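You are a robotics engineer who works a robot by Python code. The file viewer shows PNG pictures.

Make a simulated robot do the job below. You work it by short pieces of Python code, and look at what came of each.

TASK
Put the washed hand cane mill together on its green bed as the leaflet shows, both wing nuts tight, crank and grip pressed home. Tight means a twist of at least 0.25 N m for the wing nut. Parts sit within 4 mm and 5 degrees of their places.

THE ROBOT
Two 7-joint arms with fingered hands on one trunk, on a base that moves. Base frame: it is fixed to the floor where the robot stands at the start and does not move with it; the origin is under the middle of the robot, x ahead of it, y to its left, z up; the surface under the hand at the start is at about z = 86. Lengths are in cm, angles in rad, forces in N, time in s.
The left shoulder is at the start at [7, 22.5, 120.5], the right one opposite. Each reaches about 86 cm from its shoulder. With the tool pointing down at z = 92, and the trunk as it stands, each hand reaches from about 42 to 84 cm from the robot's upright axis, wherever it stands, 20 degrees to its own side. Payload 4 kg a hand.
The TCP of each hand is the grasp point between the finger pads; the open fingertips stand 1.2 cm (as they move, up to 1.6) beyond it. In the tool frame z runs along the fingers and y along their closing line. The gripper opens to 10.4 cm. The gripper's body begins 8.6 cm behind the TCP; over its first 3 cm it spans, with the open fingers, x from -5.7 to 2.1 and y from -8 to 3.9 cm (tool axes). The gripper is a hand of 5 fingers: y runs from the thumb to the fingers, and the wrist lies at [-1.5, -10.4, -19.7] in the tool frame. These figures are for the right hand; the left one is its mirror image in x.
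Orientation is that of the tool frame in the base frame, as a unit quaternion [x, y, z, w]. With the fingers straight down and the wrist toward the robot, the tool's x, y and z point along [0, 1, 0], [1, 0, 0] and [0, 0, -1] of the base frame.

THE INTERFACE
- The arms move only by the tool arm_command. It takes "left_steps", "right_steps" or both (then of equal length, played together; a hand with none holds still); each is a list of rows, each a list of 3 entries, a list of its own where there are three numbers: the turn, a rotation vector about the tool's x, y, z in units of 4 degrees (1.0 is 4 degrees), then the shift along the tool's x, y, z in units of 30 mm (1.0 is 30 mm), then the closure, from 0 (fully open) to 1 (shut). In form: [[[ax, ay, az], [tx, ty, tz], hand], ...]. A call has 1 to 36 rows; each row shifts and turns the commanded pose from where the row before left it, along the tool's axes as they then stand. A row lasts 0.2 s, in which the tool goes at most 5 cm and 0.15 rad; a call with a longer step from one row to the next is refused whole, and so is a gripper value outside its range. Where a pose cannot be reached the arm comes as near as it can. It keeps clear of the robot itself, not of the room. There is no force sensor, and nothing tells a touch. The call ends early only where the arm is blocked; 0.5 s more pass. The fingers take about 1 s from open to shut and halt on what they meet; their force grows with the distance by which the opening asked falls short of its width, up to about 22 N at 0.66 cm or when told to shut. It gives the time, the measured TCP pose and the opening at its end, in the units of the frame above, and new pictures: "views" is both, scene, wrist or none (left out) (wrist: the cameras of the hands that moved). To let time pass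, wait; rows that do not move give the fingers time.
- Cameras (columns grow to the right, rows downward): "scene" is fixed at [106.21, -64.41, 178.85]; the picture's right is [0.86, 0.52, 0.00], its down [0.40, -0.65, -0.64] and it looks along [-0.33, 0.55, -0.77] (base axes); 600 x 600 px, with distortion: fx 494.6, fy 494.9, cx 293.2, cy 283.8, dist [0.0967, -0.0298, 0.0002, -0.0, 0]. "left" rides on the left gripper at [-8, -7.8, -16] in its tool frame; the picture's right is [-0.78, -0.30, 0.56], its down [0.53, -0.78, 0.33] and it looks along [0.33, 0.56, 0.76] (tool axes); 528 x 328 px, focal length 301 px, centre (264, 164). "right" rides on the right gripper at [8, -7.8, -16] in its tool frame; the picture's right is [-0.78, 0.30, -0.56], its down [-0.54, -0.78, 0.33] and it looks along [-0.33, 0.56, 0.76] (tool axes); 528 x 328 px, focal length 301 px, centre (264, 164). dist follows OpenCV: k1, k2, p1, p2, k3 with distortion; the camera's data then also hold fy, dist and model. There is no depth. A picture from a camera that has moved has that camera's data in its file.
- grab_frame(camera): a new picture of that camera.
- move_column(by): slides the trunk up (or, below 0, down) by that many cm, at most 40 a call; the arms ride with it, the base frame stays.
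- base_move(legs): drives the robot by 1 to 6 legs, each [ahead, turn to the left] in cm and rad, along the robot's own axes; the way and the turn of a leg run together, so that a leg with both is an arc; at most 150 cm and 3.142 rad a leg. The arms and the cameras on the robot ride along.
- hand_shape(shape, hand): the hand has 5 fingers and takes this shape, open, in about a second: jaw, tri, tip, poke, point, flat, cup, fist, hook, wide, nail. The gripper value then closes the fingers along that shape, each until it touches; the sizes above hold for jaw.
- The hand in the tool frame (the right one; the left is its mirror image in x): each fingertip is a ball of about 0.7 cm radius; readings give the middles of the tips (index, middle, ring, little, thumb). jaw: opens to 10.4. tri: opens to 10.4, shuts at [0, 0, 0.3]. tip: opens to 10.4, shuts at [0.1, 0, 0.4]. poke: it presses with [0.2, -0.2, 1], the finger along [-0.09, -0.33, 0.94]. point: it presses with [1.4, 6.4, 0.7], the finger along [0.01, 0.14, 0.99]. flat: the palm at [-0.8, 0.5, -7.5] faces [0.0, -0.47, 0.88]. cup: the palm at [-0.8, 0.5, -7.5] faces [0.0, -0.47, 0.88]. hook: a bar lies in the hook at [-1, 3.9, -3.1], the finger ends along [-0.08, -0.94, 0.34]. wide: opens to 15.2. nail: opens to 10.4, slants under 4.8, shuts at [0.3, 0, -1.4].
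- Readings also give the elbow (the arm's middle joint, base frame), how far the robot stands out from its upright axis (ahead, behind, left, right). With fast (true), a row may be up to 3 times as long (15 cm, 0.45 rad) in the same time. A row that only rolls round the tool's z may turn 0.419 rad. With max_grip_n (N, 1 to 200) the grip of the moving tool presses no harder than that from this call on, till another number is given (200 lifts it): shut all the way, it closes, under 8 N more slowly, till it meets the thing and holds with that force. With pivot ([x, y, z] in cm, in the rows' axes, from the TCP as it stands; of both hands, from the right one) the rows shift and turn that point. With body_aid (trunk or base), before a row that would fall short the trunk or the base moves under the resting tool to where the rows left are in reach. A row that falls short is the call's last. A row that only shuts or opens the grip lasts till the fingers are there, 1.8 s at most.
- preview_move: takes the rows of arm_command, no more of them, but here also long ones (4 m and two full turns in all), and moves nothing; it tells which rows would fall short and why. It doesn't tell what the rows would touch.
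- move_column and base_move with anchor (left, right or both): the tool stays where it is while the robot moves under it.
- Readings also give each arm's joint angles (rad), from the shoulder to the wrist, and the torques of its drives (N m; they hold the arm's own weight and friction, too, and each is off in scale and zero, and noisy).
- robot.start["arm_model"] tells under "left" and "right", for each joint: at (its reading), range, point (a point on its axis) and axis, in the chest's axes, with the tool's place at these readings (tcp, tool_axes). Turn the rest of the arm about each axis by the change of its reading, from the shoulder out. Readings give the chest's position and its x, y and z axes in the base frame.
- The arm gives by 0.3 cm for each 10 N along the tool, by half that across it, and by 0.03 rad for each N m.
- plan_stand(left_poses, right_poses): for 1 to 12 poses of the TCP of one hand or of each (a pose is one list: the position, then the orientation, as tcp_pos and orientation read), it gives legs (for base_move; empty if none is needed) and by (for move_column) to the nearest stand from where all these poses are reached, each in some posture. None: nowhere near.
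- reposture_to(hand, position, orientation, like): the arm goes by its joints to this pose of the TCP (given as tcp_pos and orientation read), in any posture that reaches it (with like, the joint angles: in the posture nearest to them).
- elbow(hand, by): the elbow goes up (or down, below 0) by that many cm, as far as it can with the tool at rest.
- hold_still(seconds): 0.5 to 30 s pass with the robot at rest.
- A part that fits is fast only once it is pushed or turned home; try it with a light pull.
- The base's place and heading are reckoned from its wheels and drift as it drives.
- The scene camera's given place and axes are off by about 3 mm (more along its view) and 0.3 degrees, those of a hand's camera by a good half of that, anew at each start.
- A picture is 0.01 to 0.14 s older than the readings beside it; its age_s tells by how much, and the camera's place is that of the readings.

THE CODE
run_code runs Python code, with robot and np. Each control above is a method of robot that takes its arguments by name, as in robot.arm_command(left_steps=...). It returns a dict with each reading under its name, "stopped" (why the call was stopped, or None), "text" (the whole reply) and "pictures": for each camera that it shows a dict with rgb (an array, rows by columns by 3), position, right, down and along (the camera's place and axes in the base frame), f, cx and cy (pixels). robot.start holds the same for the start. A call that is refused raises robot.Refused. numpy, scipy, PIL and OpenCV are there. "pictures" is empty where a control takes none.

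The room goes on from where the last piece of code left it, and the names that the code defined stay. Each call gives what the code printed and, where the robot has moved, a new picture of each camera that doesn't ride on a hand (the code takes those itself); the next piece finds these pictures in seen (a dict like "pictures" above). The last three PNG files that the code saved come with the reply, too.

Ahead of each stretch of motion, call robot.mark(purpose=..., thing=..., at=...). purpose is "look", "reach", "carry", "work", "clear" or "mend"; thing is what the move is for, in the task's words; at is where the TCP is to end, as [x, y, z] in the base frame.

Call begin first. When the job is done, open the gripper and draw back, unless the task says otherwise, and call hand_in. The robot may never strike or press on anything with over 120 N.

Request:
begin()

```text
The code runs in /workdir/runs/start0.
clock: 0.0
left_tcp_pos: [53.95, 25.23, 121.48]
left_orientation: [0.707, 0.707, 0.001, -0.001]
left_grip_width: 10.38
left_shape: jaw
left_fingertips: [[-0.59, 5.8, 0.32], [1.07, 5.97, 0.36], [2.75, 5.96, 0.04], [4.33, 5.68, -1.92], [-0.08, -5.86, 0.16]]
left_joint angles: [1.414, 0.756, -0.637, 1.836, 1.077, -1.976, 0.707]
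left_joint torques: [14.89, 1.59, 4.54, 0.72, -0.46, 0.57, 0.07]
left_elbow: [31.65, 44.44, 118.43]
right_tcp_pos: [57.81, -13.67, 117.56]
right_orientation: [0.707, 0.707, 0.001, 0.001]
right_grip_width: 10.39
right_shape: jaw
right_fingertips: [[0.53, 5.76, 0.29], [-1.11, 5.94, 0.36], [-2.79, 5.91, -0.05], [-4.26, 5.7, -1.9], [-0.08, -5.89, 0.2]]
right_joint angles: [1.529, 0.557, -0.976, 1.742, -2.117, 1.817, -2.203]
right_joint torques: [15.84, 0.7, 6.39, -0.48, -0.62, -0.44, 0.02]
right_elbow: [35.84, -38.54, 120.29]
trunk travel left (down, up): [-70.0, 24.0]
robot x, y, heading: [-0.04, -0.2, 0.002]
stands out: [65.4, 27.0, 52.4, 46.4]
chest position: [-0.1, -0.04, 120.57]
chest axes: [[1.0, 0.0, -0.0002], [0.0, 1.0, -0.0001], [0.0002, 0.0001, 1.0]]
at 0 s; pictures: scene
```

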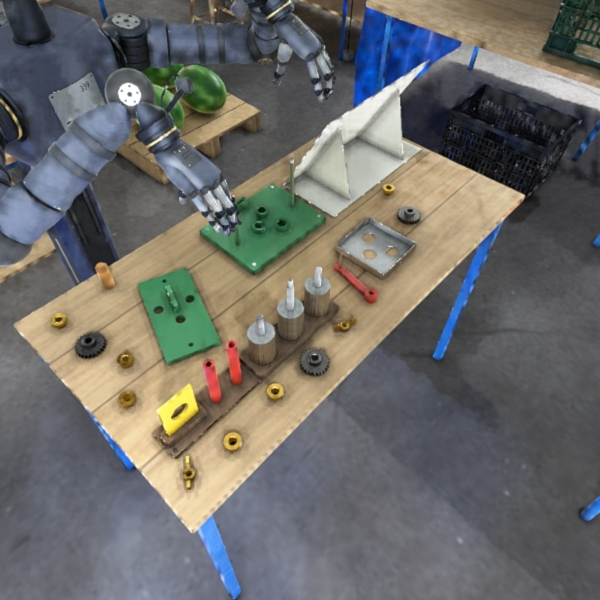

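```python
import numpy as np, cv2
from PIL import Image
print(robot.start.keys())
print(robot.start['arm_model'])
def save(p,n,s=1):
    im=Image.fromarray(p['rgb'])
    if s!=1: im=im.resize((int(im.width*s),int(im.height*s)),Image.LANCZOS)
    im.save(n)
P={}
for c in ['scene','left','right']:
    r=robot.grab_frame(camera=c)
    print(r.keys(), r['text'])
    P[c]=r['pictures'][c]
    print({k:v for k,v in P[c].items() if k!='rgb'})
    save(P[c],c+'.png',2)
```

```text
dict_keys(['stopped', 'text', 'clock', 'left_tcp_pos', 'left_orientation', 'left_grip_width', 'left_shape', 'left_fingertips', 'left_joint angles', 'left_joint torques', 'left_elbow', 'right_tcp_pos', 'right_orientation', 'right_grip_width', 'right_shape', 'right_fingertips', 'right_joint angles', 'right_joint torques', 'right_elbow', 'trunk travel left (down, up)', 'robot x, y, heading', 'stands out', 'chest position', 'chest axes', 'pictures', 'arm_model'])
{'left': {'at': [1.41441, 0.75503, -0.63705, 1.83574, 1.07704, -1.97536, 0.70756], 'range': [[-1.15192, 2.96706], [-0.40143, 2.56563], [-2.56563, 2.56563], [0.03491, 2.51327], [-2.86234, 2.86234], [-2.00713, 2.00713], [-3.00197, 3.00197]], 'point': [[6.97, 15.49, 0.01], [6.97, 22.49, 0.01], [14.1, 29.28, -1.11], [31.77, 44.24, -2.27], [36.62, 39.41, 5.19], [43.38, 26.82, 20.68], [46.69, 26.82, 16.29]], 'axis': [[0.0, -1.0, -0.0001], [0.1555, -0.0001, 0.9878], [-0.7193, -0.6854, 0.1132], [0.4518, -0.5854, -0.6733], [-0.321, 0.5975, -0.7348], [-0.5189, -0.76, -0.3913], [-0.602, -0.0001, 0.7985]], 'slides': [False, False, False, False, False, False, False], 'tcp': [53.83, 25.32, 0.96], 'tool_axes': [[-0.0001, 1.0, 0.0], [1.0, 0.0001, 0.0002], [0.0002, 0.0, -1.0]]}, 'right': {'at': [1.52926, 0.55763, -0.97616, 1.74184, -2.11708, 1.81741, -2.20226], 'range':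 [[-1.15192, 2.96706], [-0.40143, 2.56563], [-2.56563, 2.56563], [0.03491, 2.51327], [-2.86234, 2.86234], [-2.00713, 2.00713], [-3.00197, 3.00197]], 'point': [[6.97, -15.51, 0.01], [6.97, -22.51, 0.01], [15.37, -27.74, -0.34], [35.88, -38.56, -0.07], [40.78, -31.6, 5.4], [47.31, -15.1, 16.78], [50.62, -15.1, 12.38]], 'axis': [[0.0, -1.0, -0.0001], [-0.0414, 0.0001, -0.9991], [0.8478, -0.5291, -0.0351], [-0.2619, -0.4753, 0.8399], [0.31, 0.7827, 0.5396], [-0.6449, 0.5902, -0.4855], [0.6017, 0.0005, -0.7987]], 'slides': [False, False, False, False, False, False, False], 'tcp': [57.76, -13.59, -2.95], 'tool_axes': [[-0.0004, 1.0, 0.0003], [1.0, 0.0004, -0.0001], [-0.0001, 0.0003, -1.0]]}}
dict_keys(['stopped', 'text', 'taken', 'pictures']) taken
{'position': array([106.21, -64.41, 178.85]), 'right': array([0.856, 0.517, 0.   ]), 'down': array([ 0.3955, -0.6549, -0.644 ]), 'along': array([-0.3329,  0.5512, -0.7651]), 'f': 494.6, 'cx': 293.2, 'cy': 283.8, 'fy': 494.9, 'dist': array([ 0.0967, -0.0298,  0.0002, -0.    ,  0.    ]), 'model': 'radial', 'age_s': 0.068}
dict_keys(['stopped', 'text', 'taken', 'pictures']) taken
{'position': array([ 46.02,  17.29, 137.41]), 'right': array([-0.2961, -0.7759, -0.5572]), 'down': array([-0.7769,  0.535 , -0.3321]), 'along': array([ 0.5557,  0.3345, -0.7612]), 'f': 301.3, 'cx': 264.0, 'cy': 164.0, 'age_s': 0.025}
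dict_keys(['stopped', 'text', 'taken', 'pictures']) taken
{'position': array([ 49.98,  -5.58, 133.43]), 'right': array([ 0.2973, -0.7758,  0.5565]), 'down': array([-0.7763, -0.5357, -0.3322]), 'along': array([ 0.5559, -0.3332, -0.7616]), 'f': 301.3, 'cx': 264.0, 'cy': 164.0, 'age_s': 0.048}
at 0 s; pictures: scene.png, left.png, right.png
```

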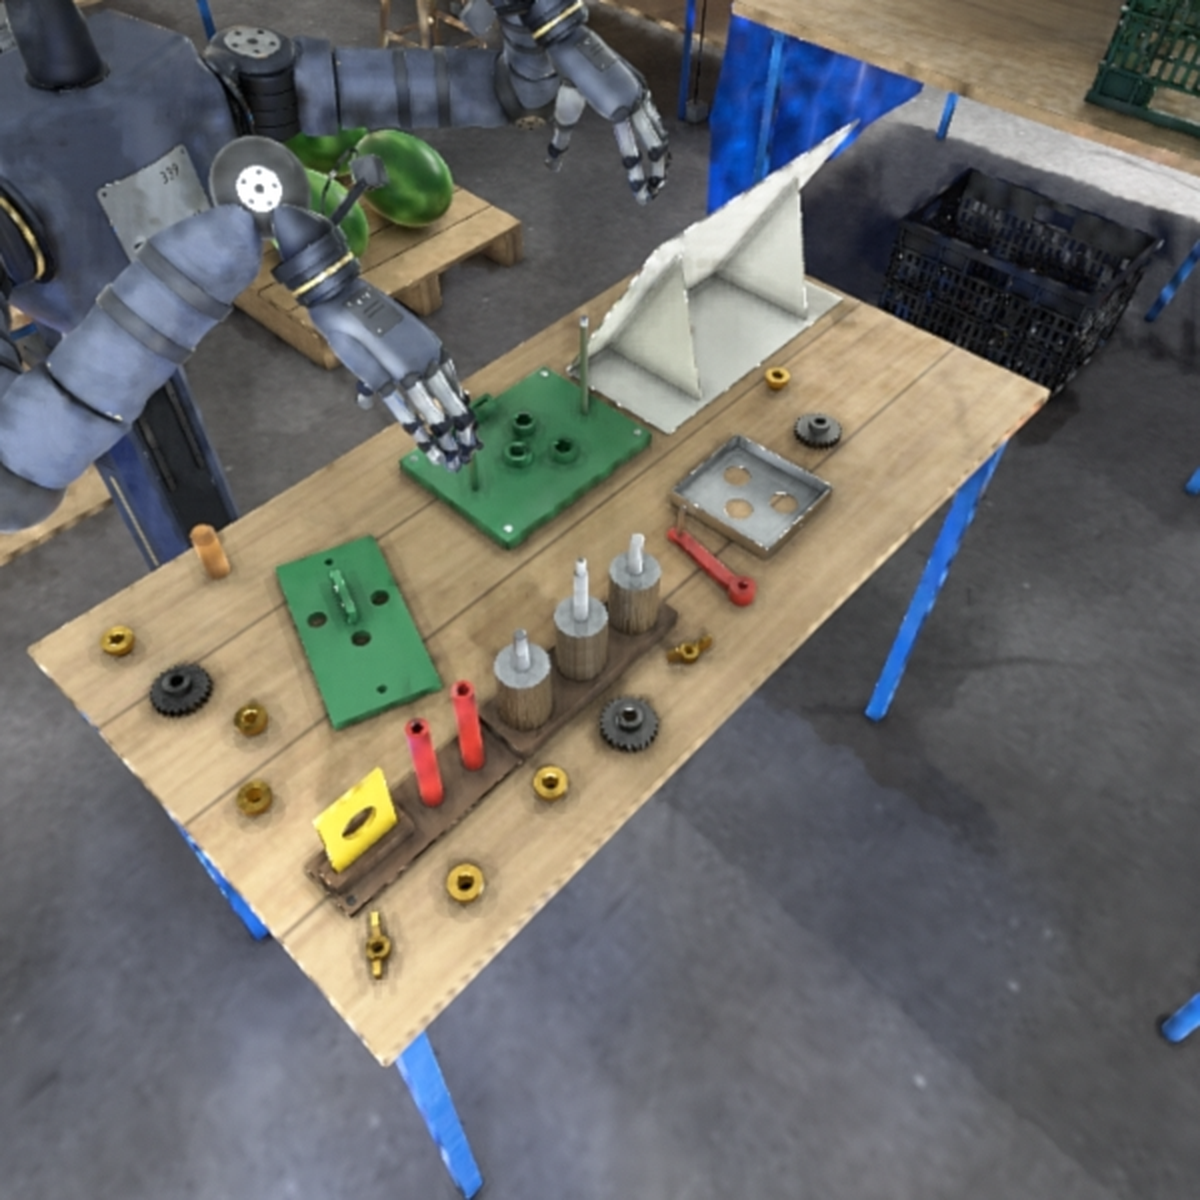

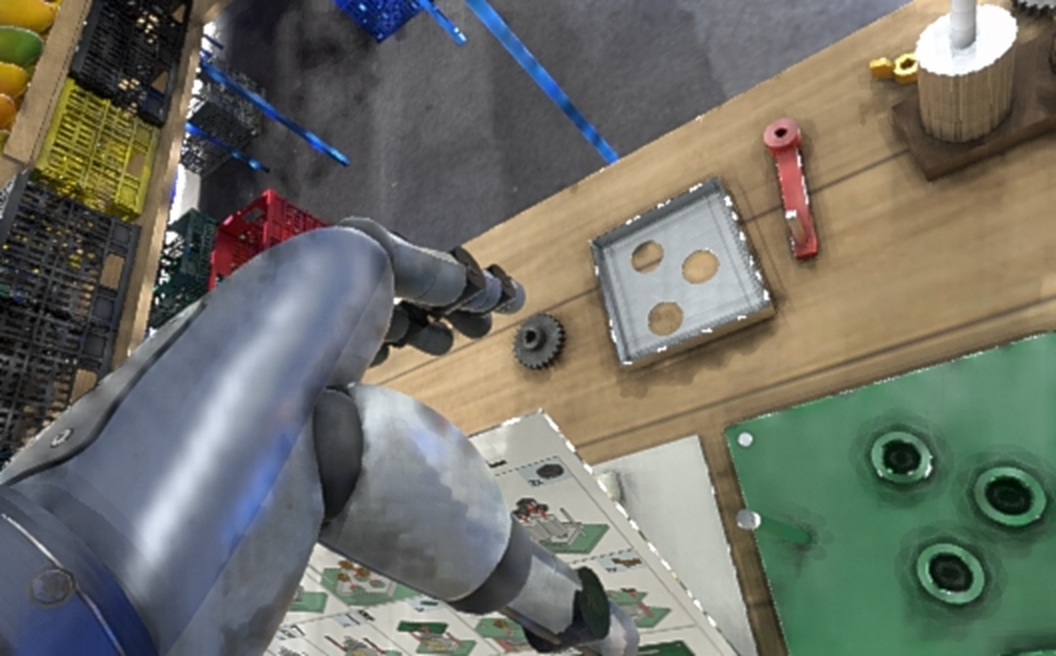

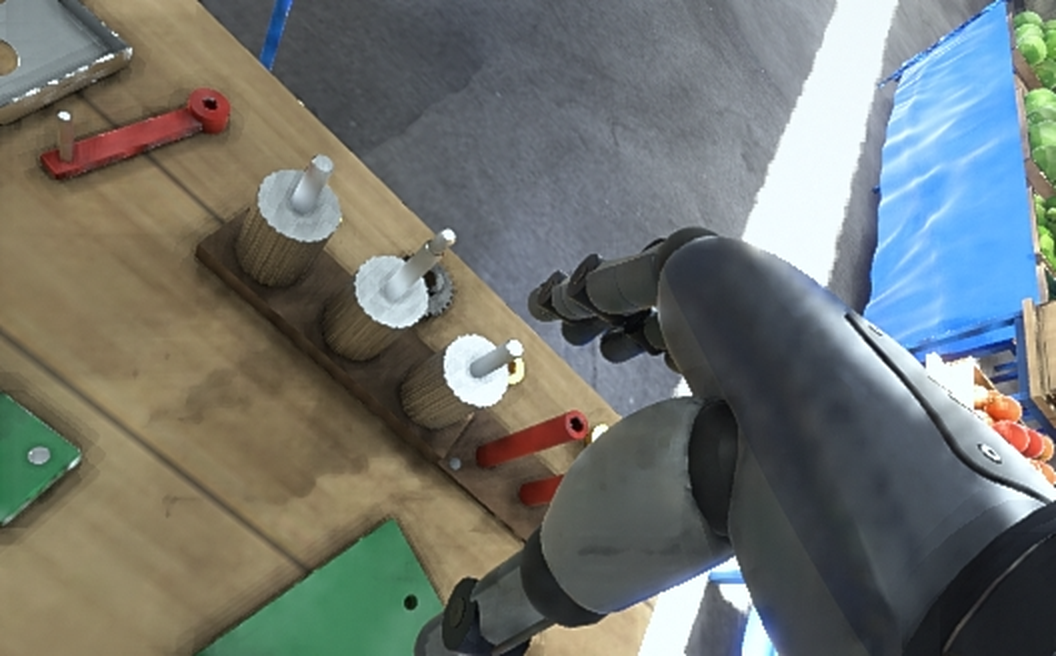

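```python
from scipy.spatial.transform import Rotation as Rot, Slerp
import pickle
def Rc(p): return np.array([p['right'],p['down'],p['along']],float)
def Kd(p):
    K=np.array([[p['f'],0,p['cx']],[0,p.get('fy',p['f']),p['cy']],[0,0,1.]])
    d=np.array(p.get('dist',np.zeros(5)),float)
    return K,d
def ray(p,u,v):
    K,d=Kd(p)
    x=cv2.undistortPoints(np.array([[[u,v]]],float),K,d)[0,0]
    r=Rc(p).T@np.array([x[0],x[1],1.])
    return np.array(p['position'],float), r/np.linalg.norm(r)
def onz(p,u,v,z):
    o,r=ray(p,u,v); return o+r*(z-o[2])/r[2]
def proj(p,X):
    X=np.atleast_2d(np.array(X,float)); K,d=Kd(p)
    c=(X-np.array(p['position']))@Rc(p).T
    uv,_=cv2.projectPoints(c.reshape(-1,1,3),np.zeros(3),np.zeros(3),K,d)
    return uv.reshape(-1,2)
def tri(obs):
    A=np.zeros((3,3));b=np.zeros(3);rs=[]
    for p,u,v in obs:
        o,r=ray(p,u,v);M=np.eye(3)-np.outer(r,r);A+=M;b+=M@o;rs.append((o,M))
    X=np.linalg.solve(A,b)
    return X,[round(float(np.linalg.norm(M@(X-o))),2) for o,M in rs]
def crop(p,box,s,n):
    im=Image.fromarray(p['rgb']).crop(box); im=im.resize((int(im.width*s),int(im.height*s)),Image.BICUBIC); im.save(n)
def ortho(p,x0,x1,y0,y1,z,res=0.1,n=None,grid=None):
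    # picture: up = +x, left = +y
    xs=np.arange(x1,x0,-res); ys=np.arange(y1,y0,-res)
    X,Y=np.meshgrid(xs,ys,indexing='ij')
    W=np.stack([X,Y,np.full_like(X,z)],-1).reshape(-1,3)
    c=(W-np.array(p['position']))@Rc(p).T
    K,d=Kd(p)
    x=c[:,0]/c[:,2];y=c[:,1]/c[:,2];r2=x*x+y*y;k=1+d[0]*r2+d[1]*r2*r2
    u=K[0,0]*(x*k+2*d[2]*x*y)+K[0,2];v=K[1,1]*(y*k+d[2]*(r2+2*y*y))+K[1,2]
    u[c[:,2]<=0]=-10
    im=cv2.remap(p['rgb'],u.reshape(X.shape).astype(np.float32),v.reshape(X.shape).astype(np.float32),cv2.INTER_CUBIC)
    if grid:
        im=np.ascontiguousarray(im); ov=im.copy()
        for gx in np.arange(np.ceil(x0/grid)*grid,x1,grid):
            r=int(round((x1-gx)/res)); cv2.line(ov,(0,r),(im.shape[1],r),(0,255,255),1); cv2.putText(im,'%g'%gx,(2,r-2),0,0.45,(255,255,0),1);cv2.putText(ov,'%g'%gx,(2,r-2),0,0.45,(255,255,0),1)
        for gy in np.arange(np.ceil(y0/grid)*grid,y1,grid):
            r=int(round((y1-gy)/res)); cv2.line(ov,(r,0),(r,im.shape[0]),(0,255,255),1); cv2.putText(im,'%g'%gy,(r+2,12),0,0.45,(255,255,0),1);cv2.putText(ov,'%g'%gy,(r+2,12),0,0.45,(255,255,0),1)
        im=cv2.addWeighted(im,0.7,ov,0.3,0)
    if n: Image.fromarray(im).save(n)
    return im
S0=P['scene'];L0=P['left'];R0=P['right']
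ortho(S0,25,100,-70,65,86,0.1,'o.png',5)
crop(S0,(180,130,460,330),4,'c1.png')
crop(S0,(30,240,370,510),4,'c2.png')
print(tri([(S0,584/2,320/2),(L0,748/2,518/2)]))
print(tri([(S0,741/2,588/2),(L0,783/2,133/2),(R0,208/2,104/2)]))
print(tri([(S0,508/2,528/2),(R0,38/2,456/2)]))
print(tri([(S0,638/2,433/2),(L0,745/2,440/2)]))
print(tri([(S0,737/2,475/2),(L0,665/2,318/2)]))
```

```text
(array([ 52.38374314,  24.20014483, 103.68534294]), [0.04, 0.04])
(array([83.81597642,  8.0074662 , 87.75176227]), [0.04, 0.21, 0.2])
(array([55.28570283,  0.94923911, 88.59147588]), [0.15, 0.15])
(array([60.57926827, 24.66149965, 88.39044141]), [0.04, 0.04])
(array([74.84815628, 25.8777996 , 86.68388501]), [0.01, 0.01])
at 0 s; pictures: o.png, c1.png, c2.png
```

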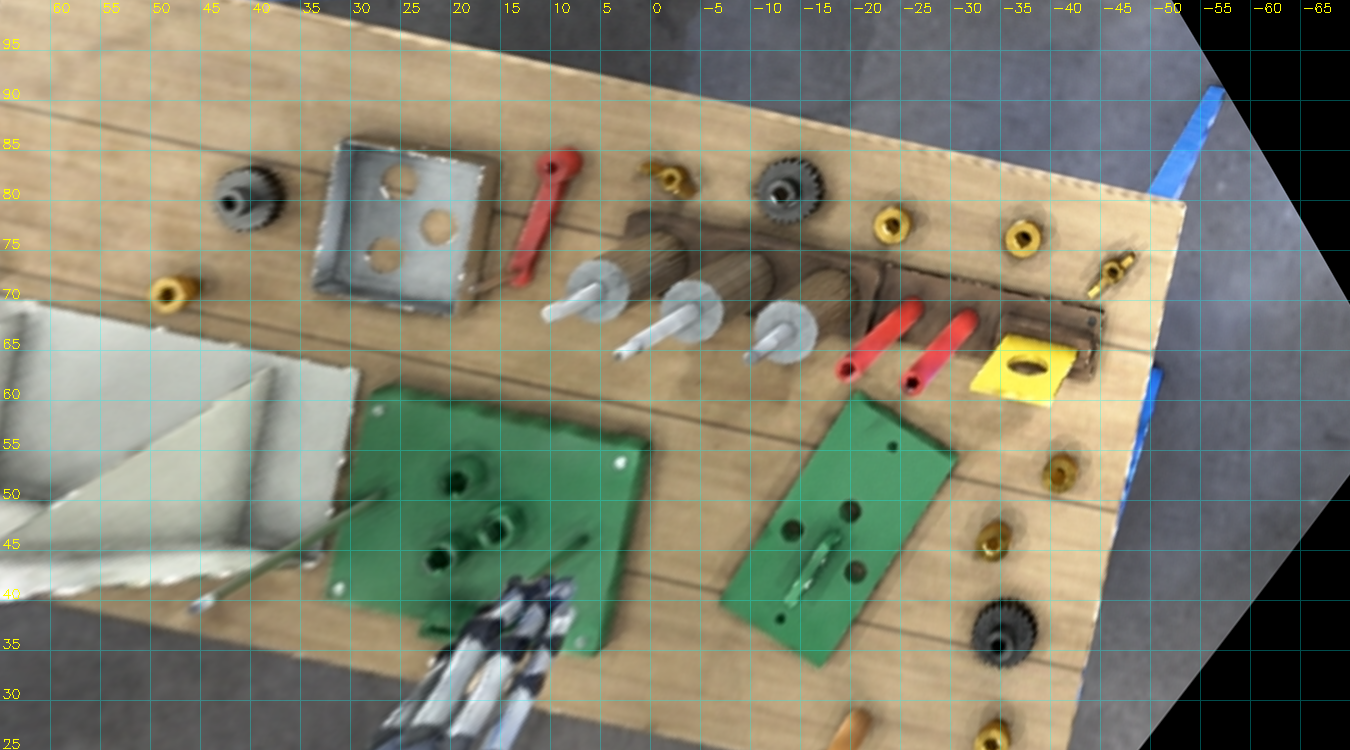

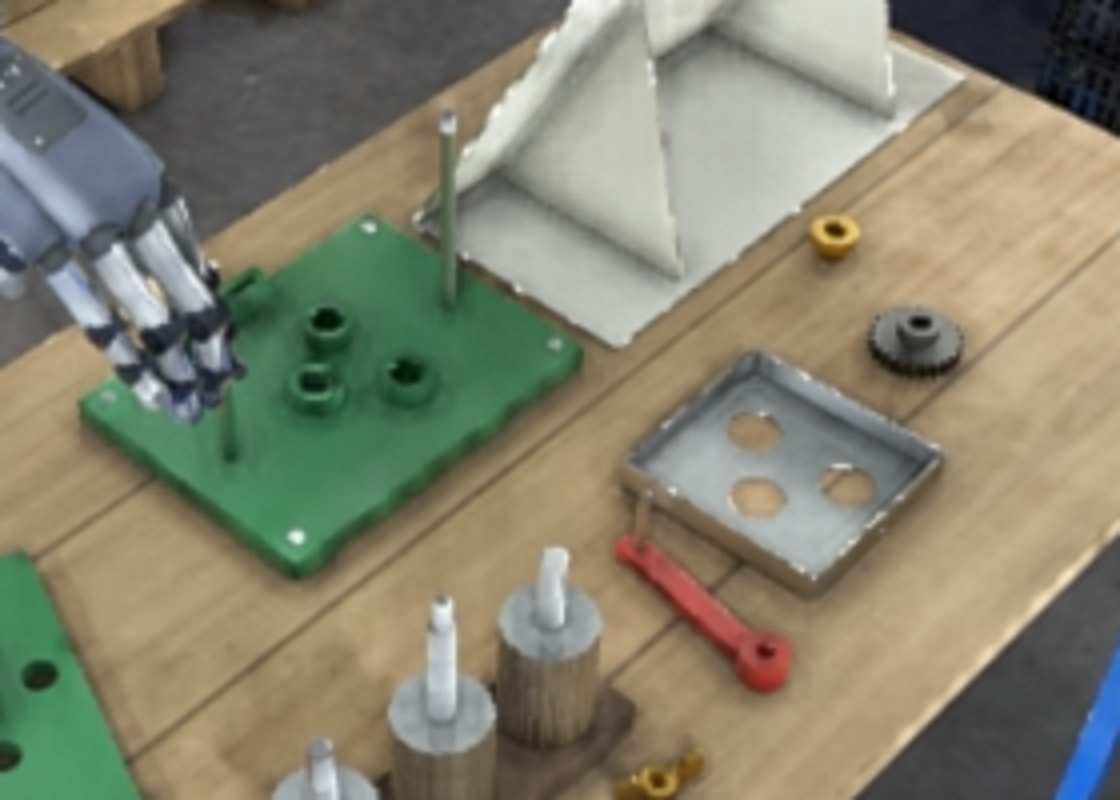

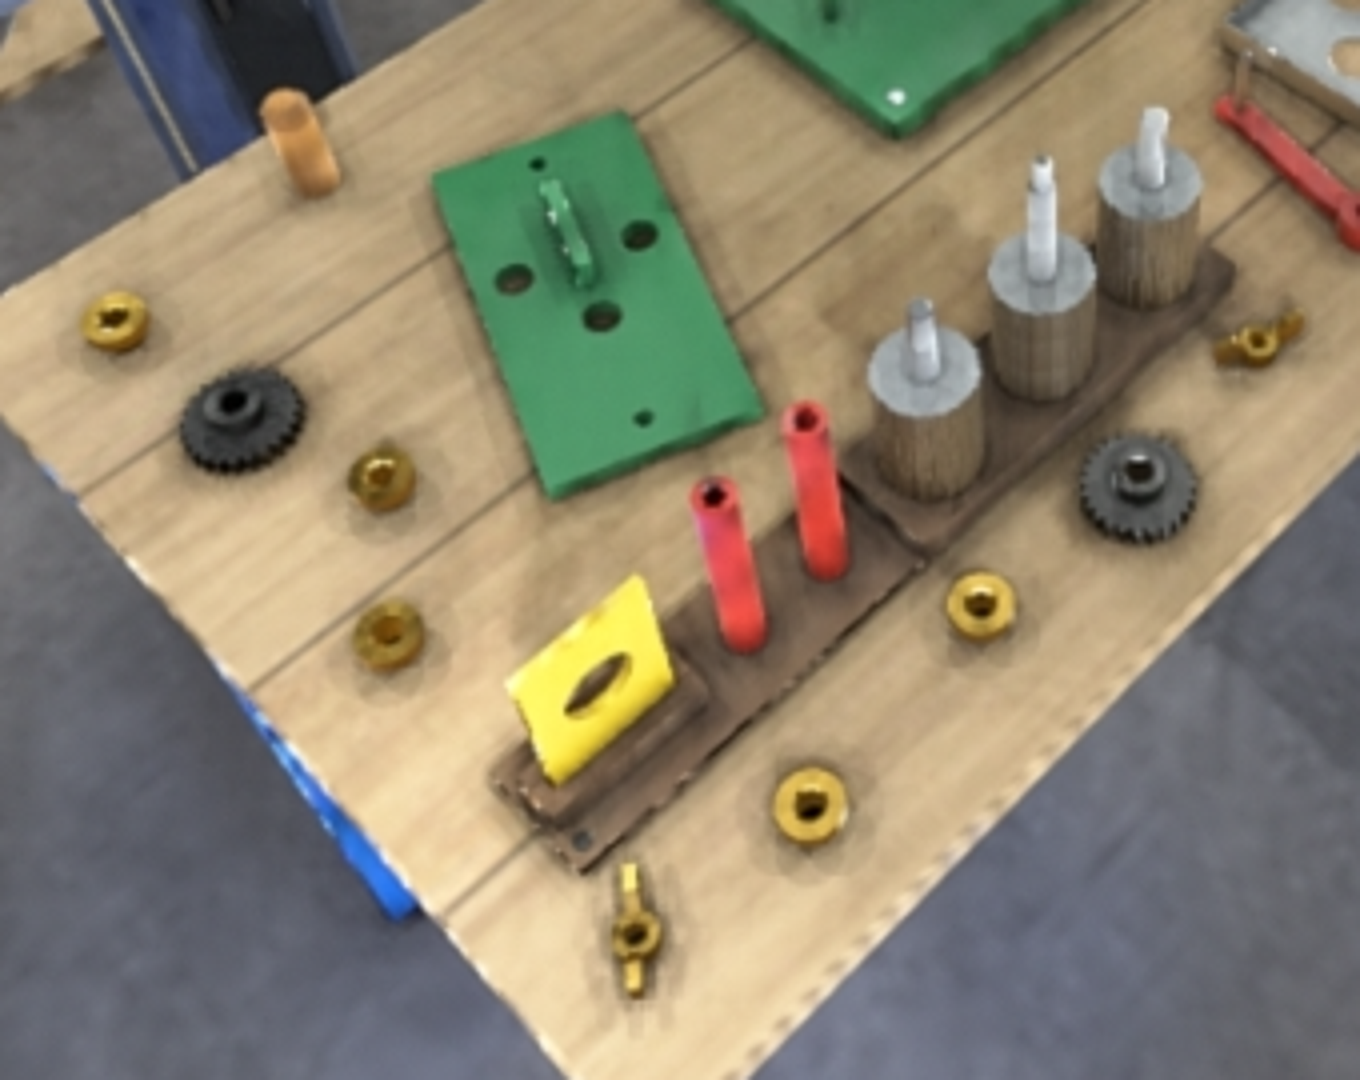

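```python
crop(S0,(270,40,450,230),6,'c1.png')
crop(L0,(120,190,400,328),5,'c2.png')
o,r=ray(L0,540/2,410/2)
for t in range(25,50,3):
    X=o+r*t; print(X.round(1),proj(S0,X).round(1))
print(onz(S0,285,186,86.5), onz(S0,334,215,86.5), onz(S0,421,149,86.5))
for u,v in [(14,325),(192,531),(524,197),(400,138)]: print(onz(S0,u,v,86))
```

```text
[ 57.   27.  117.2] [[315.8 109.9]]
[ 58.3  28.2 114.7] [[322.8 118.9]]
[ 59.7  29.3 112.3] [[329.6 127.5]]
[ 61.   30.5 109.9] [[336.2 135.8]]
[ 62.3  31.7 107.4] [[342.5 143.8]]
[ 63.6  32.8 105. ] [[348.6 151.5]]
[ 64.9  34.  102.6] [[354.5 158.9]]
[ 66.3  35.1 100.2] [[360.2 166.1]]
[67.6 36.3 97.7] [[365.7 173.1]]
[44.73205577 32.76069393 86.5       ] [62.84791294 29.14009125 86.5       ] [71.7469985  69.66972828 86.5       ]
[ 18.57585723 -40.0979102   86.        ]
[ 79.44232587 -53.32805927  86.        ]
[104.83113432  63.26221922  86.        ]
[63.54727329 72.57926925 86.        ]
at 0 s; pictures: c1.png, c2.png
```

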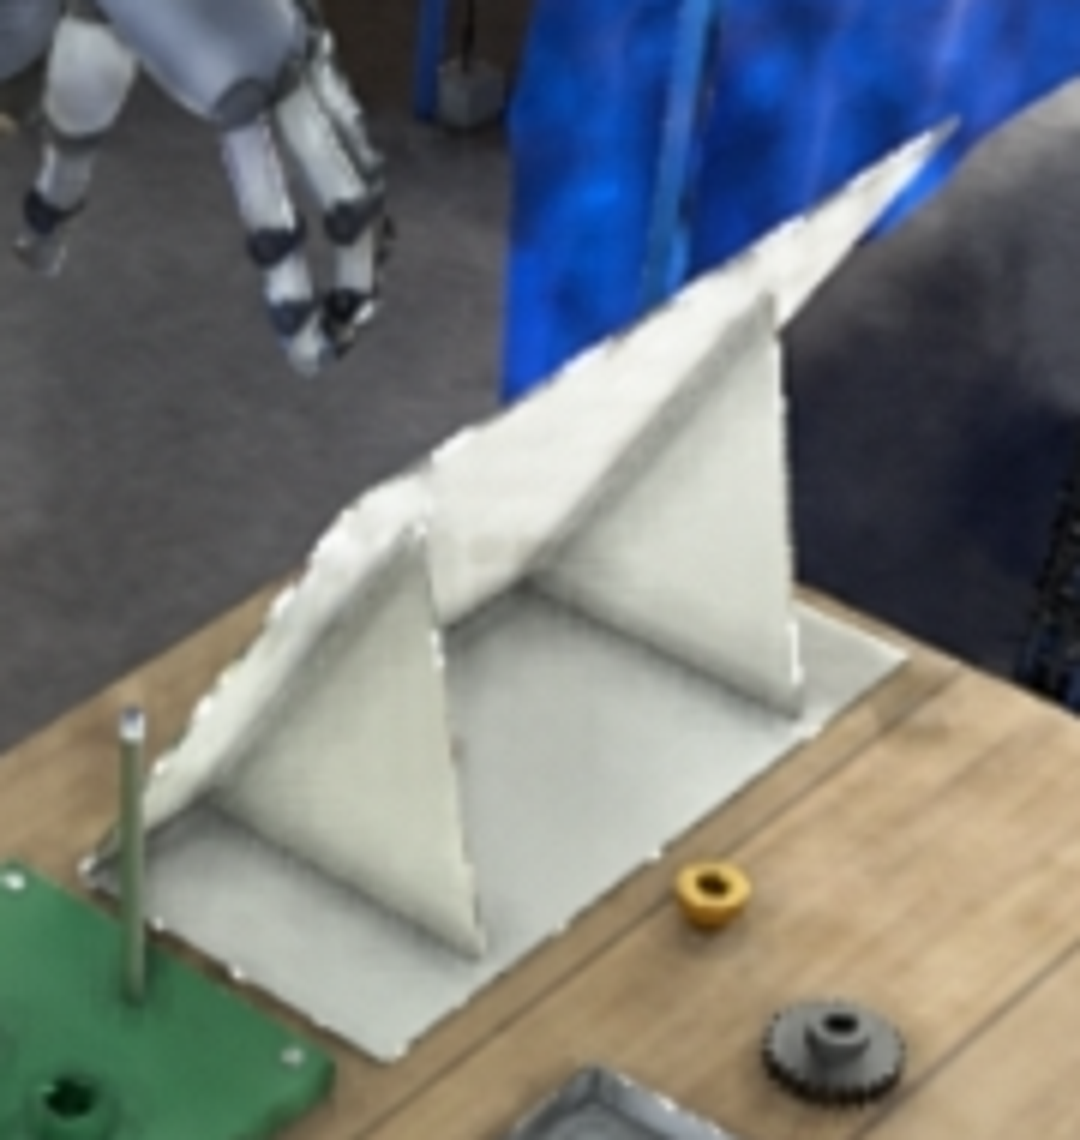

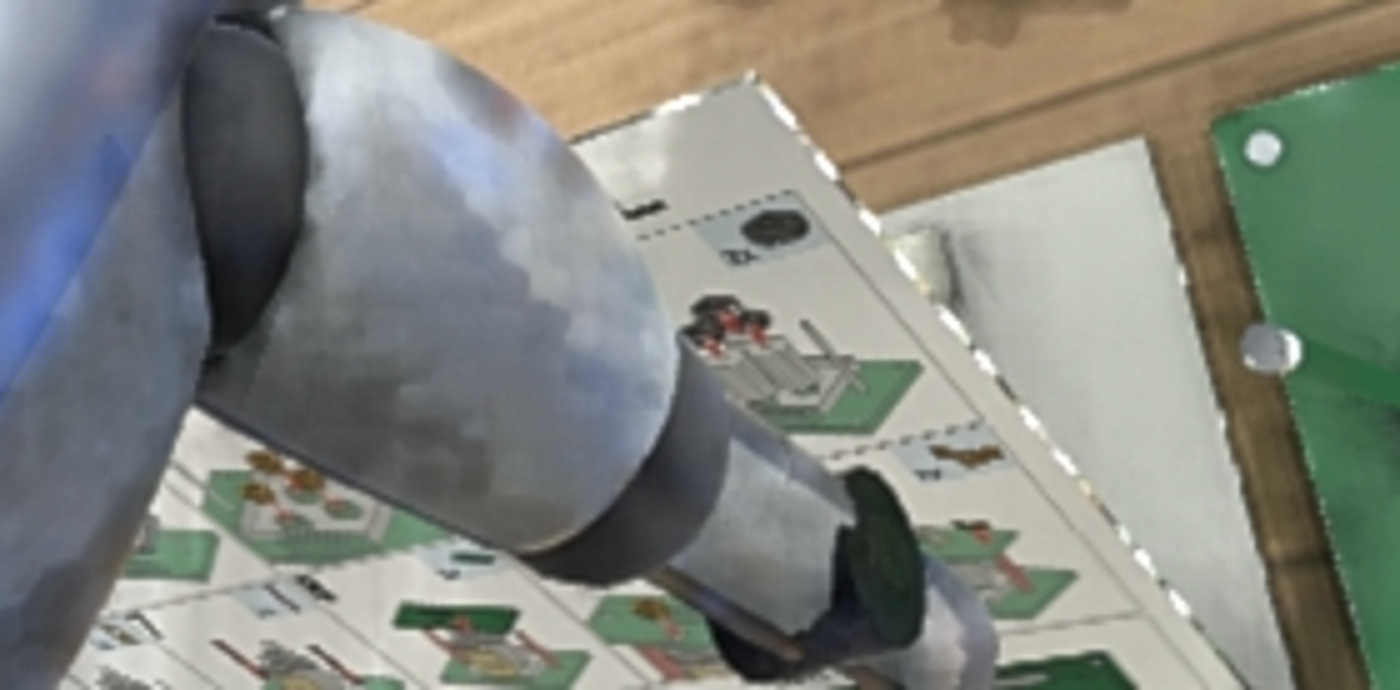

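```python
ST=dict(robot.start)
def meas(h,r=None):
    r=r or ST
    return np.array(r[h+'_tcp_pos'],float), Rot.from_quat(r[h+'_orientation'])
R_DOWN=Rot.from_matrix(np.array([[0,1,0],[1,0,0],[0,0,-1.]]).T)
def ori(yaw=0,pitch=0,roll=0):
    # yaw about world z (deg), pitch: fingers swing forward, roll about tool y
    return Rot.from_euler('z',yaw,degrees=True)*Rot.from_euler('y',-pitch,degrees=True)*Rot.from_euler('x',roll,degrees=True)*R_DOWN
CMD={h:list(meas(h))+[0.0] for h in ['left','right']}
def rows_from(p,R,poses):
    rows=[]
    for (q,Q,g) in poses:
        w=(R.inv()*Q).as_rotvec()/np.radians(4); t=R.inv().apply(np.array(q)-p)/3
        rows.append([[float(a) for a in w],[float(a) for a in t],float(np.clip(g,0,1))]); p,R=np.array(q,float),Q
    return rows
CAMT={'left':np.array([-8,-7.8,-16.]),'right':np.array([8,-7.8,-16.])}
CAMR={}
for h,pp in (('left',L0),('right',R0)):
    p,R=meas(h); CAMR[h]=Rc(pp)@R.as_matrix(); CAMT[h]=R.inv().apply(pp['position']-p)
print(CAMR,CAMT)
def vcam(h,p,R):
    M=CAMR[h]@R.as_matrix().T
    return dict(position=np.array(p)+R.apply(CAMT[h]),right=M[0],down=M[1],along=M[2],f=301.3,cx=264,cy=164)
e=np.array([0.214,0.977,0]); BR=np.array([44.7,32.8,86.5]); TR=np.array([59,28.7,113.5])
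corn=np.array([TR+41.5*e,TR,BR,BR+41.5*e])
for pos,yaw,pitch in [((42,58,110),-5,36),((42,55,112),0,32),((42,58,114),-5,30),((44,58,114),0,28),((42,58,116),0,26),((40,52,116),15,26)]:
    R=ori(yaw,pitch); c=vcam('left',pos,R)
    print(pos,yaw,pitch,c['position'].round(1),proj(c,corn).round(0).tolist())
    rows=rows_from(*CMD['left'][:2],[(pos,R,0)])
    print(robot.preview_move(left_steps=rows)['text'])
```

```text
{'left': array([[-0.77747313, -0.2961    ,  0.55500287],
       [ 0.5340584 , -0.7769    ,  0.33361211],
       [ 0.33234534,  0.5557    ,  0.7621432 ]]), 'right': array([[-0.7758    ,  0.29887306, -0.55565676],
       [-0.5357    , -0.77723664,  0.33000264],
       [-0.3332    ,  0.55374332,  0.76316951]])} {'left': array([ -7.89490467,  -7.93      , -15.95239732]), 'right': array([  8.09      ,  -7.78507484, -15.89208639])}
(42, 58, 110) -5 36 [ 25.6  51.5 118.2] [[196.0, 146.0], [508.0, -91.0], [738.0, 233.0], [288.0, 348.0]]
every row is in reach
left fingertips at the last pose, as now bent (base frame): [[46.7, 57.0, 113.0], [47.0, 58.7, 113.0], [47.0, 60.4, 113.4], [45.8, 62.0, 114.7], [37.3, 58.5, 106.2]]
(42, 55, 112) 0 32 [ 26.8  47.1 121.3] [[195.0, 147.0], [514.0, -78.0], [703.0, 267.0], [282.0, 336.0]]
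every row is in reach
left fingertips at the last pose, as now bent (base frame): [[47.0, 54.5, 114.7], [47.1, 56.2, 114.7], [47.0, 57.9, 115.0], [45.7, 59.4, 116.5], [37.0, 55.0, 108.6]]
(42, 58, 114) -5 30 [ 26.5  51.4 123.9] [[202.0, 153.0], [517.0, -70.0], [700.0, 237.0], [300.0, 339.0]]
every row is in reach
left fingertips at the last pose, as now bent (base frame): [[47.0, 57.0, 116.5], [47.3, 58.7, 116.5], [47.3, 60.4, 116.9], [46.2, 62.0, 118.4], [36.9, 58.5, 110.7]]
(44, 58, 114) 0 28 [ 29.5  50.1 124.4] [[208.0, 144.0], [580.0, -104.0], [758.0, 266.0], [303.0, 334.0]]
every row is in reach
left fingertips at the last pose, as now bent (base frame): [[49.2, 57.5, 116.3], [49.3, 59.2, 116.3], [49.2, 60.9, 116.7], [48.0, 62.4, 118.2], [38.8, 58.1, 110.9]]
(42, 58, 116) 0 26 [ 27.9  50.1 126.9] [[215.0, 142.0], [560.0, -80.0], [708.0, 249.0], [307.0, 318.0]]
every row is in reach
left fingertips at the last pose, as now bent (base frame): [[47.2, 57.5, 118.1], [47.4, 59.2, 118.1], [47.3, 60.9, 118.5], [46.2, 62.4, 120.1], [36.7, 58.1, 113.1]]
(40, 52, 116) 15 26 [ 28.4  40.7 126.9] [[227.0, 120.0], [587.0, -67.0], [673.0, 306.0], [293.0, 283.0]]
every row is in reach
left fingertips at the last pose, as now bent (base frame): [[45.2, 52.9, 118.1], [44.9, 54.6, 118.1], [44.4, 56.2, 118.5], [42.9, 57.3, 120.1], [34.9, 50.7, 113.1]]
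at 0 s; pictures: scene
```

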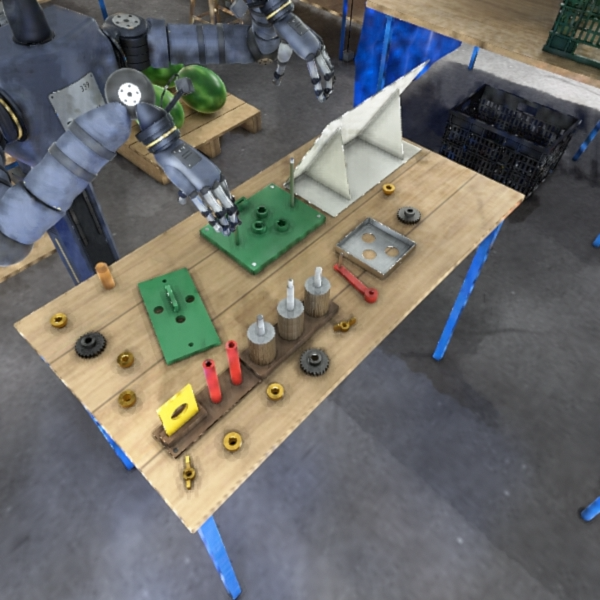

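```python
from scipy.optimize import minimize
mask=np.ones((328,528),np.uint8)
cv2.fillPoly(mask,[np.array([(0,243),(60,190),(110,140),(170,108),(235,123),(262,140),(262,158),(225,178),(195,190),(240,220),(255,255),(300,285),(320,315),(320,328),(0,328)])],0)
pad=300
M=np.pad(mask,pad)
from scipy import ndimage as ndi
SD=ndi.distance_transform_edt(1-M)-ndi.distance_transform_edt(M)
up=(TR-BR)
g=np.array([BR+a*41.5*e+b*up for a in np.linspace(0.03,0.97,7) for b in np.linspace(0.04,0.96,6)])
def cost(x):
    R=ori(x[3],x[4],x[5]); c=vcam('left',x[:3],R); uv=proj(c,g)
    sd=ndi.map_coordinates(SD,[uv[:,1]+pad,uv[:,0]+pad],order=1,mode='nearest')
    q=proj(c,corn); area=cv2.contourArea(q.astype(np.float32))
    return np.sum(np.maximum(sd+4,0)**2)*0.05-np.sqrt(area)+0.02*x[5]**2+0.01*(x[4]-30)**2+0.005*x[3]**2+max(0,33-x[0])**2
best=None
for x0 in [(38,58,116,-5,30,0),(35,60,115,10,40,10),(35,50,115,20,40,-20)]:
    r=minimize(cost,x0,method='Powell'); x=r.x
    c=vcam('left',x[:3],ori(*x[3:])); print(x.round(1),r.fun,c['position'].round(1),proj(c,corn).round(0).tolist())
```

```text
[ 37.2  67.8 123.1  -3.5  17.2 -18.2] -212.11090594247335 [ 24.3  66.1 137.5] [[232.0, 121.0], [510.0, 20.0], [541.0, 222.0], [288.0, 283.0]]
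[ 37.1  44.2 112.2  33.4  30.6  -9.4] -264.2114087537808 [ 27.1  31.3 122.8] [[234.0, 88.0], [544.0, -24.0], [545.0, 345.0], [260.0, 247.0]]
[ 37.4  45.8 112.5  30.7  29.4 -12. ] -260.7346595967833 [ 26.4  34.2 123.7] [[225.0, 91.0], [547.0, -12.0], [545.0, 344.0], [250.0, 254.0]]
at 0 s; pictures: none, as the robot has not moved
```

```python
LOG=[]
def path(p0,R0,g0,wps,v=4.0,w=0.12,blend=5.0,vend=None):
    """wps: list of (pos,R,grip[,vmax]); returns list of poses, corners rounded, eased at both ends"""
    Ps=[np.array(p0,float)];Rs=[R0];Gs=[g0];Vs=[]
    for wp in wps:
        Ps.append(np.array(wp[0],float)); Rs.append(wp[1] if wp[1] is not None else Rs[-1]); Gs.append(wp[2] if len(wp)>2 and wp[2] is not None else Gs[-1]); Vs.append(wp[3] if len(wp)>3 else v)
    n=len(wps); N=200
    Ls=[max(np.linalg.norm(Ps[i+1]-Ps[i]),(Rs[i].inv()*Rs[i+1]).magnitude()*v/w,1e-3) for i in range(n)]
    cum=np.r_[0,np.cumsum(Ls)]
    b=[0]+[min(blend,0.45*Ls[i-1],0.45*Ls[i]) for i in range(1,n)]+[0]
    def lin(s):
        i=int(np.clip(np.searchsorted(cum,s,'right')-1,0,n-1)); f=(s-cum[i])/Ls[i]
        return Ps[i]+f*(Ps[i+1]-Ps[i]), Rs[i]*Rot.from_rotvec(f*(Rs[i].inv()*Rs[i+1]).as_rotvec()), Gs[i]+f*(Gs[i+1]-Gs[i]), i
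    def at(s):
        p,R,g,i=lin(s)
        for k in range(1,n):
            if abs(s-cum[k])<b[k]:
                t=(s-cum[k]+b[k])/(2*b[k]); pa,Ra,_,_=lin(cum[k]-b[k]); pb,Rb,_,_=lin(cum[k]+b[k])
                p=(1-t)**2*pa+2*t*(1-t)*Ps[k]+t*t*pb
                R=Rs[k]*Rot.from_rotvec((1-t)**2*(Rs[k].inv()*Ra).as_rotvec()+t*t*(Rs[k].inv()*Rb).as_rotvec())
        return p,R,g,i
    ss=np.linspace(0,cum[-1],400); ds=ss[1]
    vv=np.array([Vs[min(n-1,np.searchsorted(cum,s,'right')-1)] for s in ss],float)
    a=1.5; vv[0]=min(vv[0],0.4); vv[-1]=min(vv[-1],vend or 0.3)
    for k in range(1,400): vv[k]=min(vv[k],np.sqrt(vv[k-1]**2+2*a*ds))
    for k in range(398,-1,-1): vv[k]=min(vv[k],np.sqrt(vv[k+1]**2+2*a*0.7*ds))
    tt=np.r_[0,np.cumsum(ds*2/(vv[1:]+vv[:-1]))]
    m=max(1,int(np.ceil(tt[-1]-0.05)))
    return [at(float(np.interp(tt[-1]*k/m,tt,ss)))[:3] for k in range(1,m+1)]
def upd(r):
    global ST
    ST={**ST,**{k:v for k,v in r.items()}}
def status(h):
    p,R=meas(h); c=CMD[h]
    return '%s tcp %s err %s rot err %s w %.2f'%(h,p.round(2),(p-c[0]).round(2),np.degrees((R*c[1].inv()).as_rotvec()).round(1),ST[h+'_grip_width'])
def play(plans,views=None,quiet=False,**kw):
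    n=max(len(v) for v in plans.values())
    plans={h:list(v)+[v[-1]]*(n-len(v)) for h,v in plans.items()}
    k=0;r=None
    while k<n:
        m=min(36,n-k) if n-k<=36 or n-k>44 else (n-k)//2
        args={h+'_steps':rows_from(CMD[h][0],CMD[h][1],v[k:k+m]) for h,v in plans.items()}
        if views and k+m>=n: args['views']=views
        r=robot.arm_command(**args,**kw); upd(r); LOG.append(r['text'])
        for h,v in plans.items(): CMD[h]=[np.array(v[k+m-1][0],float),v[k+m-1][1],v[k+m-1][2]]
        k+=m
        if r['stopped']:
            print('STOPPED',r['stopped']); print(r['text'][:600]); break
    if not quiet:
        for h in plans: print('t=%.1f'%ST['clock'],status(h))
    return r
def plan(h,wps,**k): return path(*CMD[h],wps,**k)
def go(h,wps,v=4.0,w=0.12,blend=5.0,**kw): return play({h:plan(h,wps,v=v,w=w,blend=blend)},**kw)
def prev(h,wps,**k):
    ps=plan(h,wps,**k)
    if len(ps)>36: ps=[ps[int(round(i))] for i in np.linspace(0,len(ps)-1,36)]
    t=robot.preview_move(**{h+'_steps':rows_from(CMD[h][0],CMD[h][1],ps)})['text']; print(len(ps),t.split('\n')[0] if 'every row' in t else t); return 'every row' in t
def grab(c,n=1):
    ps=[robot.grab_frame(camera=c)['pictures'][c] for i in range(n)]
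    p=dict(ps[-1]); p['rgb']=np.mean([q['rgb'] for q in ps],0).round().astype(np.uint8); return p
wp=[((36.5,44.5,113),ori(33,30,-9),0)]
if prev('left',wp):
    robot.mark(purpose='look',thing='leaflet',at=[36.5,44.5,113])
    r=go('left',wp); print(r['text'])
    L1=grab('left',3); save(L1,'l.png',2.5)
```

```text
10 left hand would fall short: row 7, 8, 9, 10 (row 7: joint 4 at its end (1 is at the shoulder); short by 2.4 cm and 0.07 rad; the last pose is in reach with the trunk moved by -10.0 cm; with body_aid the robot looks for a place from which the rows are in reach)
left fingertips at the last pose, as now bent (base frame): [[41.0, 46.8, 115.6], [40.4, 48.4, 115.4], [39.4, 49.8, 115.5], [37.6, 50.7, 116.8], [32.2, 41.8, 109.8]]
at 0 s; pictures: scene
```

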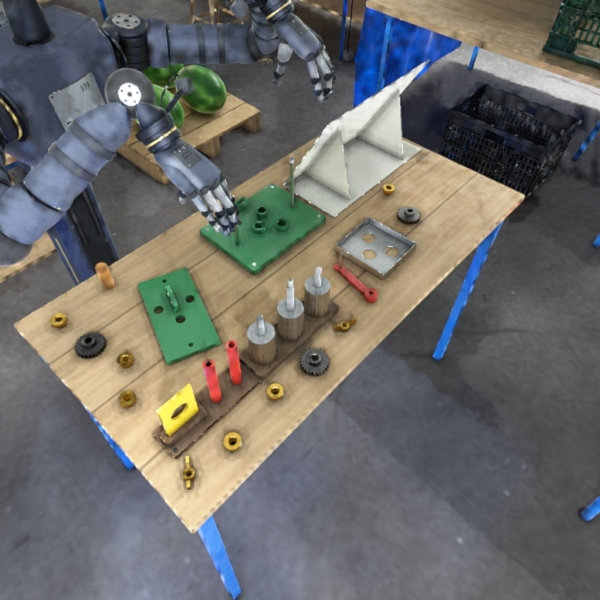

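```python
def wrist(h,p,R): return np.array(p)+R.apply([1.5 if h=='left' else -1.5,-10.4,-19.7])
def cost2(x):
    wv=wrist('left',x[:3],ori(*x[3:]))-np.array([7,22.5,120.5])
    return cost(x)+5*max(0,29-np.linalg.norm(wv))**2+3*max(0,15-wv[0])**2
for x0 in [(38,58,116,-5,30,0),(35,60,115,10,40,10),(38,52,115,20,30,-20),(42,50,115,20,20,-20)]:
    r=minimize(cost2,x0,method='Nelder-Mead',options=dict(maxiter=3000)); x=r.x
    c=vcam('left',x[:3],ori(*x[3:])); print(x.round(1),r.fun,c['position'].round(1),proj(c,corn).round(0).tolist())
    prev('left',[(x[:3],ori(*x[3:]),0)])
```

```text
[ 37.5  53.7 128.7  -5.5  15.6   0. ] -210.06469585182347 [ 24.9  47.  141.9] [[218.0, 177.0], [455.0, 34.0], [543.0, 225.0], [303.0, 300.0]]
12 every row is in reach
[ 44.4  37.3 123.1  11.7  16.9  13.6] -199.62499845991798 [ 35.4  23.7 133.8] [[207.0, 179.0], [419.0, 75.0], [545.0, 309.0], [295.0, 291.0]]
7 every row is in reach
[ 38.7  46.1 121.7  26.2  22.1  -7.2] -231.00528424798617 [ 29.   34.8 134.3] [[233.0, 120.0], [542.0, 59.0], [542.0, 340.0], [271.0, 264.0]]
10 every row is in reach
[ 39.3  47.3 116.   24.7  19.9  -7.8] -244.95257440740164 [ 29.7  36.7 129.1] [[207.0, 92.0], [548.0, -9.0], [541.0, 314.0], [252.0, 250.0]]
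10 every row is in reach
at 0 s; pictures: scene
```

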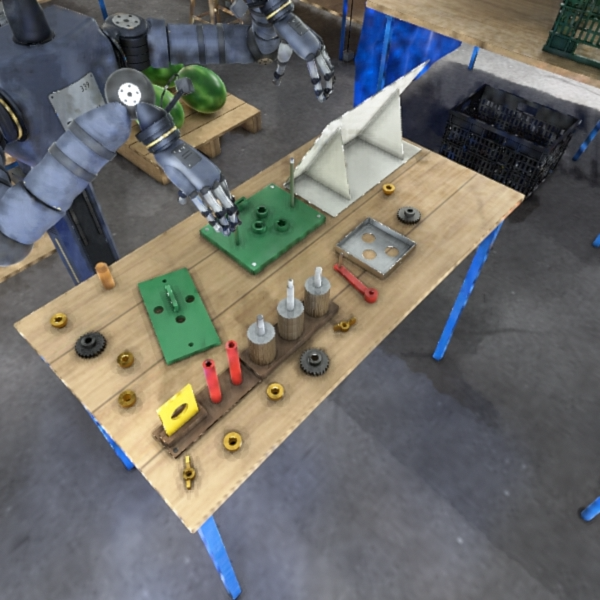

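```python
robot.mark(purpose='look',thing='leaflet',at=[39.3,47.3,116])
r=go('left',[((39.3,47.3,116),ori(24.7,19.9,-7.8),0)]); print(r['text'])
L1=grab('left',3); save(L1,'l.png',2.5)
def planeview(p,O,ex,ey,W,H,res,n=None):
    a,b=np.meshgrid(np.arange(0,W,res),np.arange(0,H,res))
    X=O+a[...,None]*ex+b[...,None]*ey
    uv=proj(p,X.reshape(-1,3)).reshape(a.shape+(2,)).astype(np.float32)
    im=cv2.remap(p['rgb'],uv[...,0],uv[...,1],cv2.INTER_CUBIC)
    if n: Image.fromarray(im).save(n)
    return im
upn=up/np.linalg.norm(up)
_=planeview(L1,TR+43*e+upn*1,-e,-upn,45,33,0.03,'leaf.png')
```

```text
t=2.5 left tcp [ 39.24  47.3  115.91] err [-0.06  0.   -0.09] rot err [-0.1 -0.1  0.2] w 10.35
clock: 2.5
left_tcp_pos: [39.24, 47.3, 115.91]
left_orientation: [0.539, 0.822, 0.109, 0.15]
left_grip_width: 10.35
left_shape: jaw
left_fingertips: [[-0.59, 5.8, 0.32], [1.07, 5.97, 0.36], [2.75, 5.96, 0.04], [4.33, 5.68, -1.92], [-0.08, -5.86, 0.16]]
left_joint angles: [1.227, 2.119, -0.962, 2.346, 1.248, -0.873, 0.976]
left_joint torques: [-0.1, 4.2, 5.94, -2.07, -0.64, 0.74, 0.03]
left_elbow: [-7.46, 51.37, 126.9]
right_tcp_pos: [57.8, -13.67, 117.57]
right_orientation: [0.707, 0.707, 0.001, 0.001]
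right_grip_width: 10.39
right_shape: jaw
right_fingertips: [[0.53, 5.76, 0.29], [-1.11, 5.94, 0.36], [-2.79, 5.91, -0.05], [-4.26, 5.7, -1.9], [-0.08, -5.89, 0.2]]
right_joint angles: [1.527, 0.559, -0.977, 1.744, -2.117, 1.817, -2.201]
right_joint torques: [16.39, 0.71, 6.58, -0.23, -0.67, -0.46, 0.0]
right_elbow: [35.84, -38.54, 120.29]
left joints allow a turn about the tool's z of: [2.618, -1.047]
trunk travel left (down, up): [-70.0, 24.0]
robot x, y, heading: [-0.04, -0.2, 0.002]
stands out: [65.4, 27.0, 58.6, 46.4]
chest position: [-0.02, 0.06, 120.56]
chest axes: [[1.0, 0.0, -0.0001], [0.0, 1.0, -0.0001], [0.0001, 0.0001, 1.0]]
at 2 s; pictures: scene, l.png, leaf.png
```

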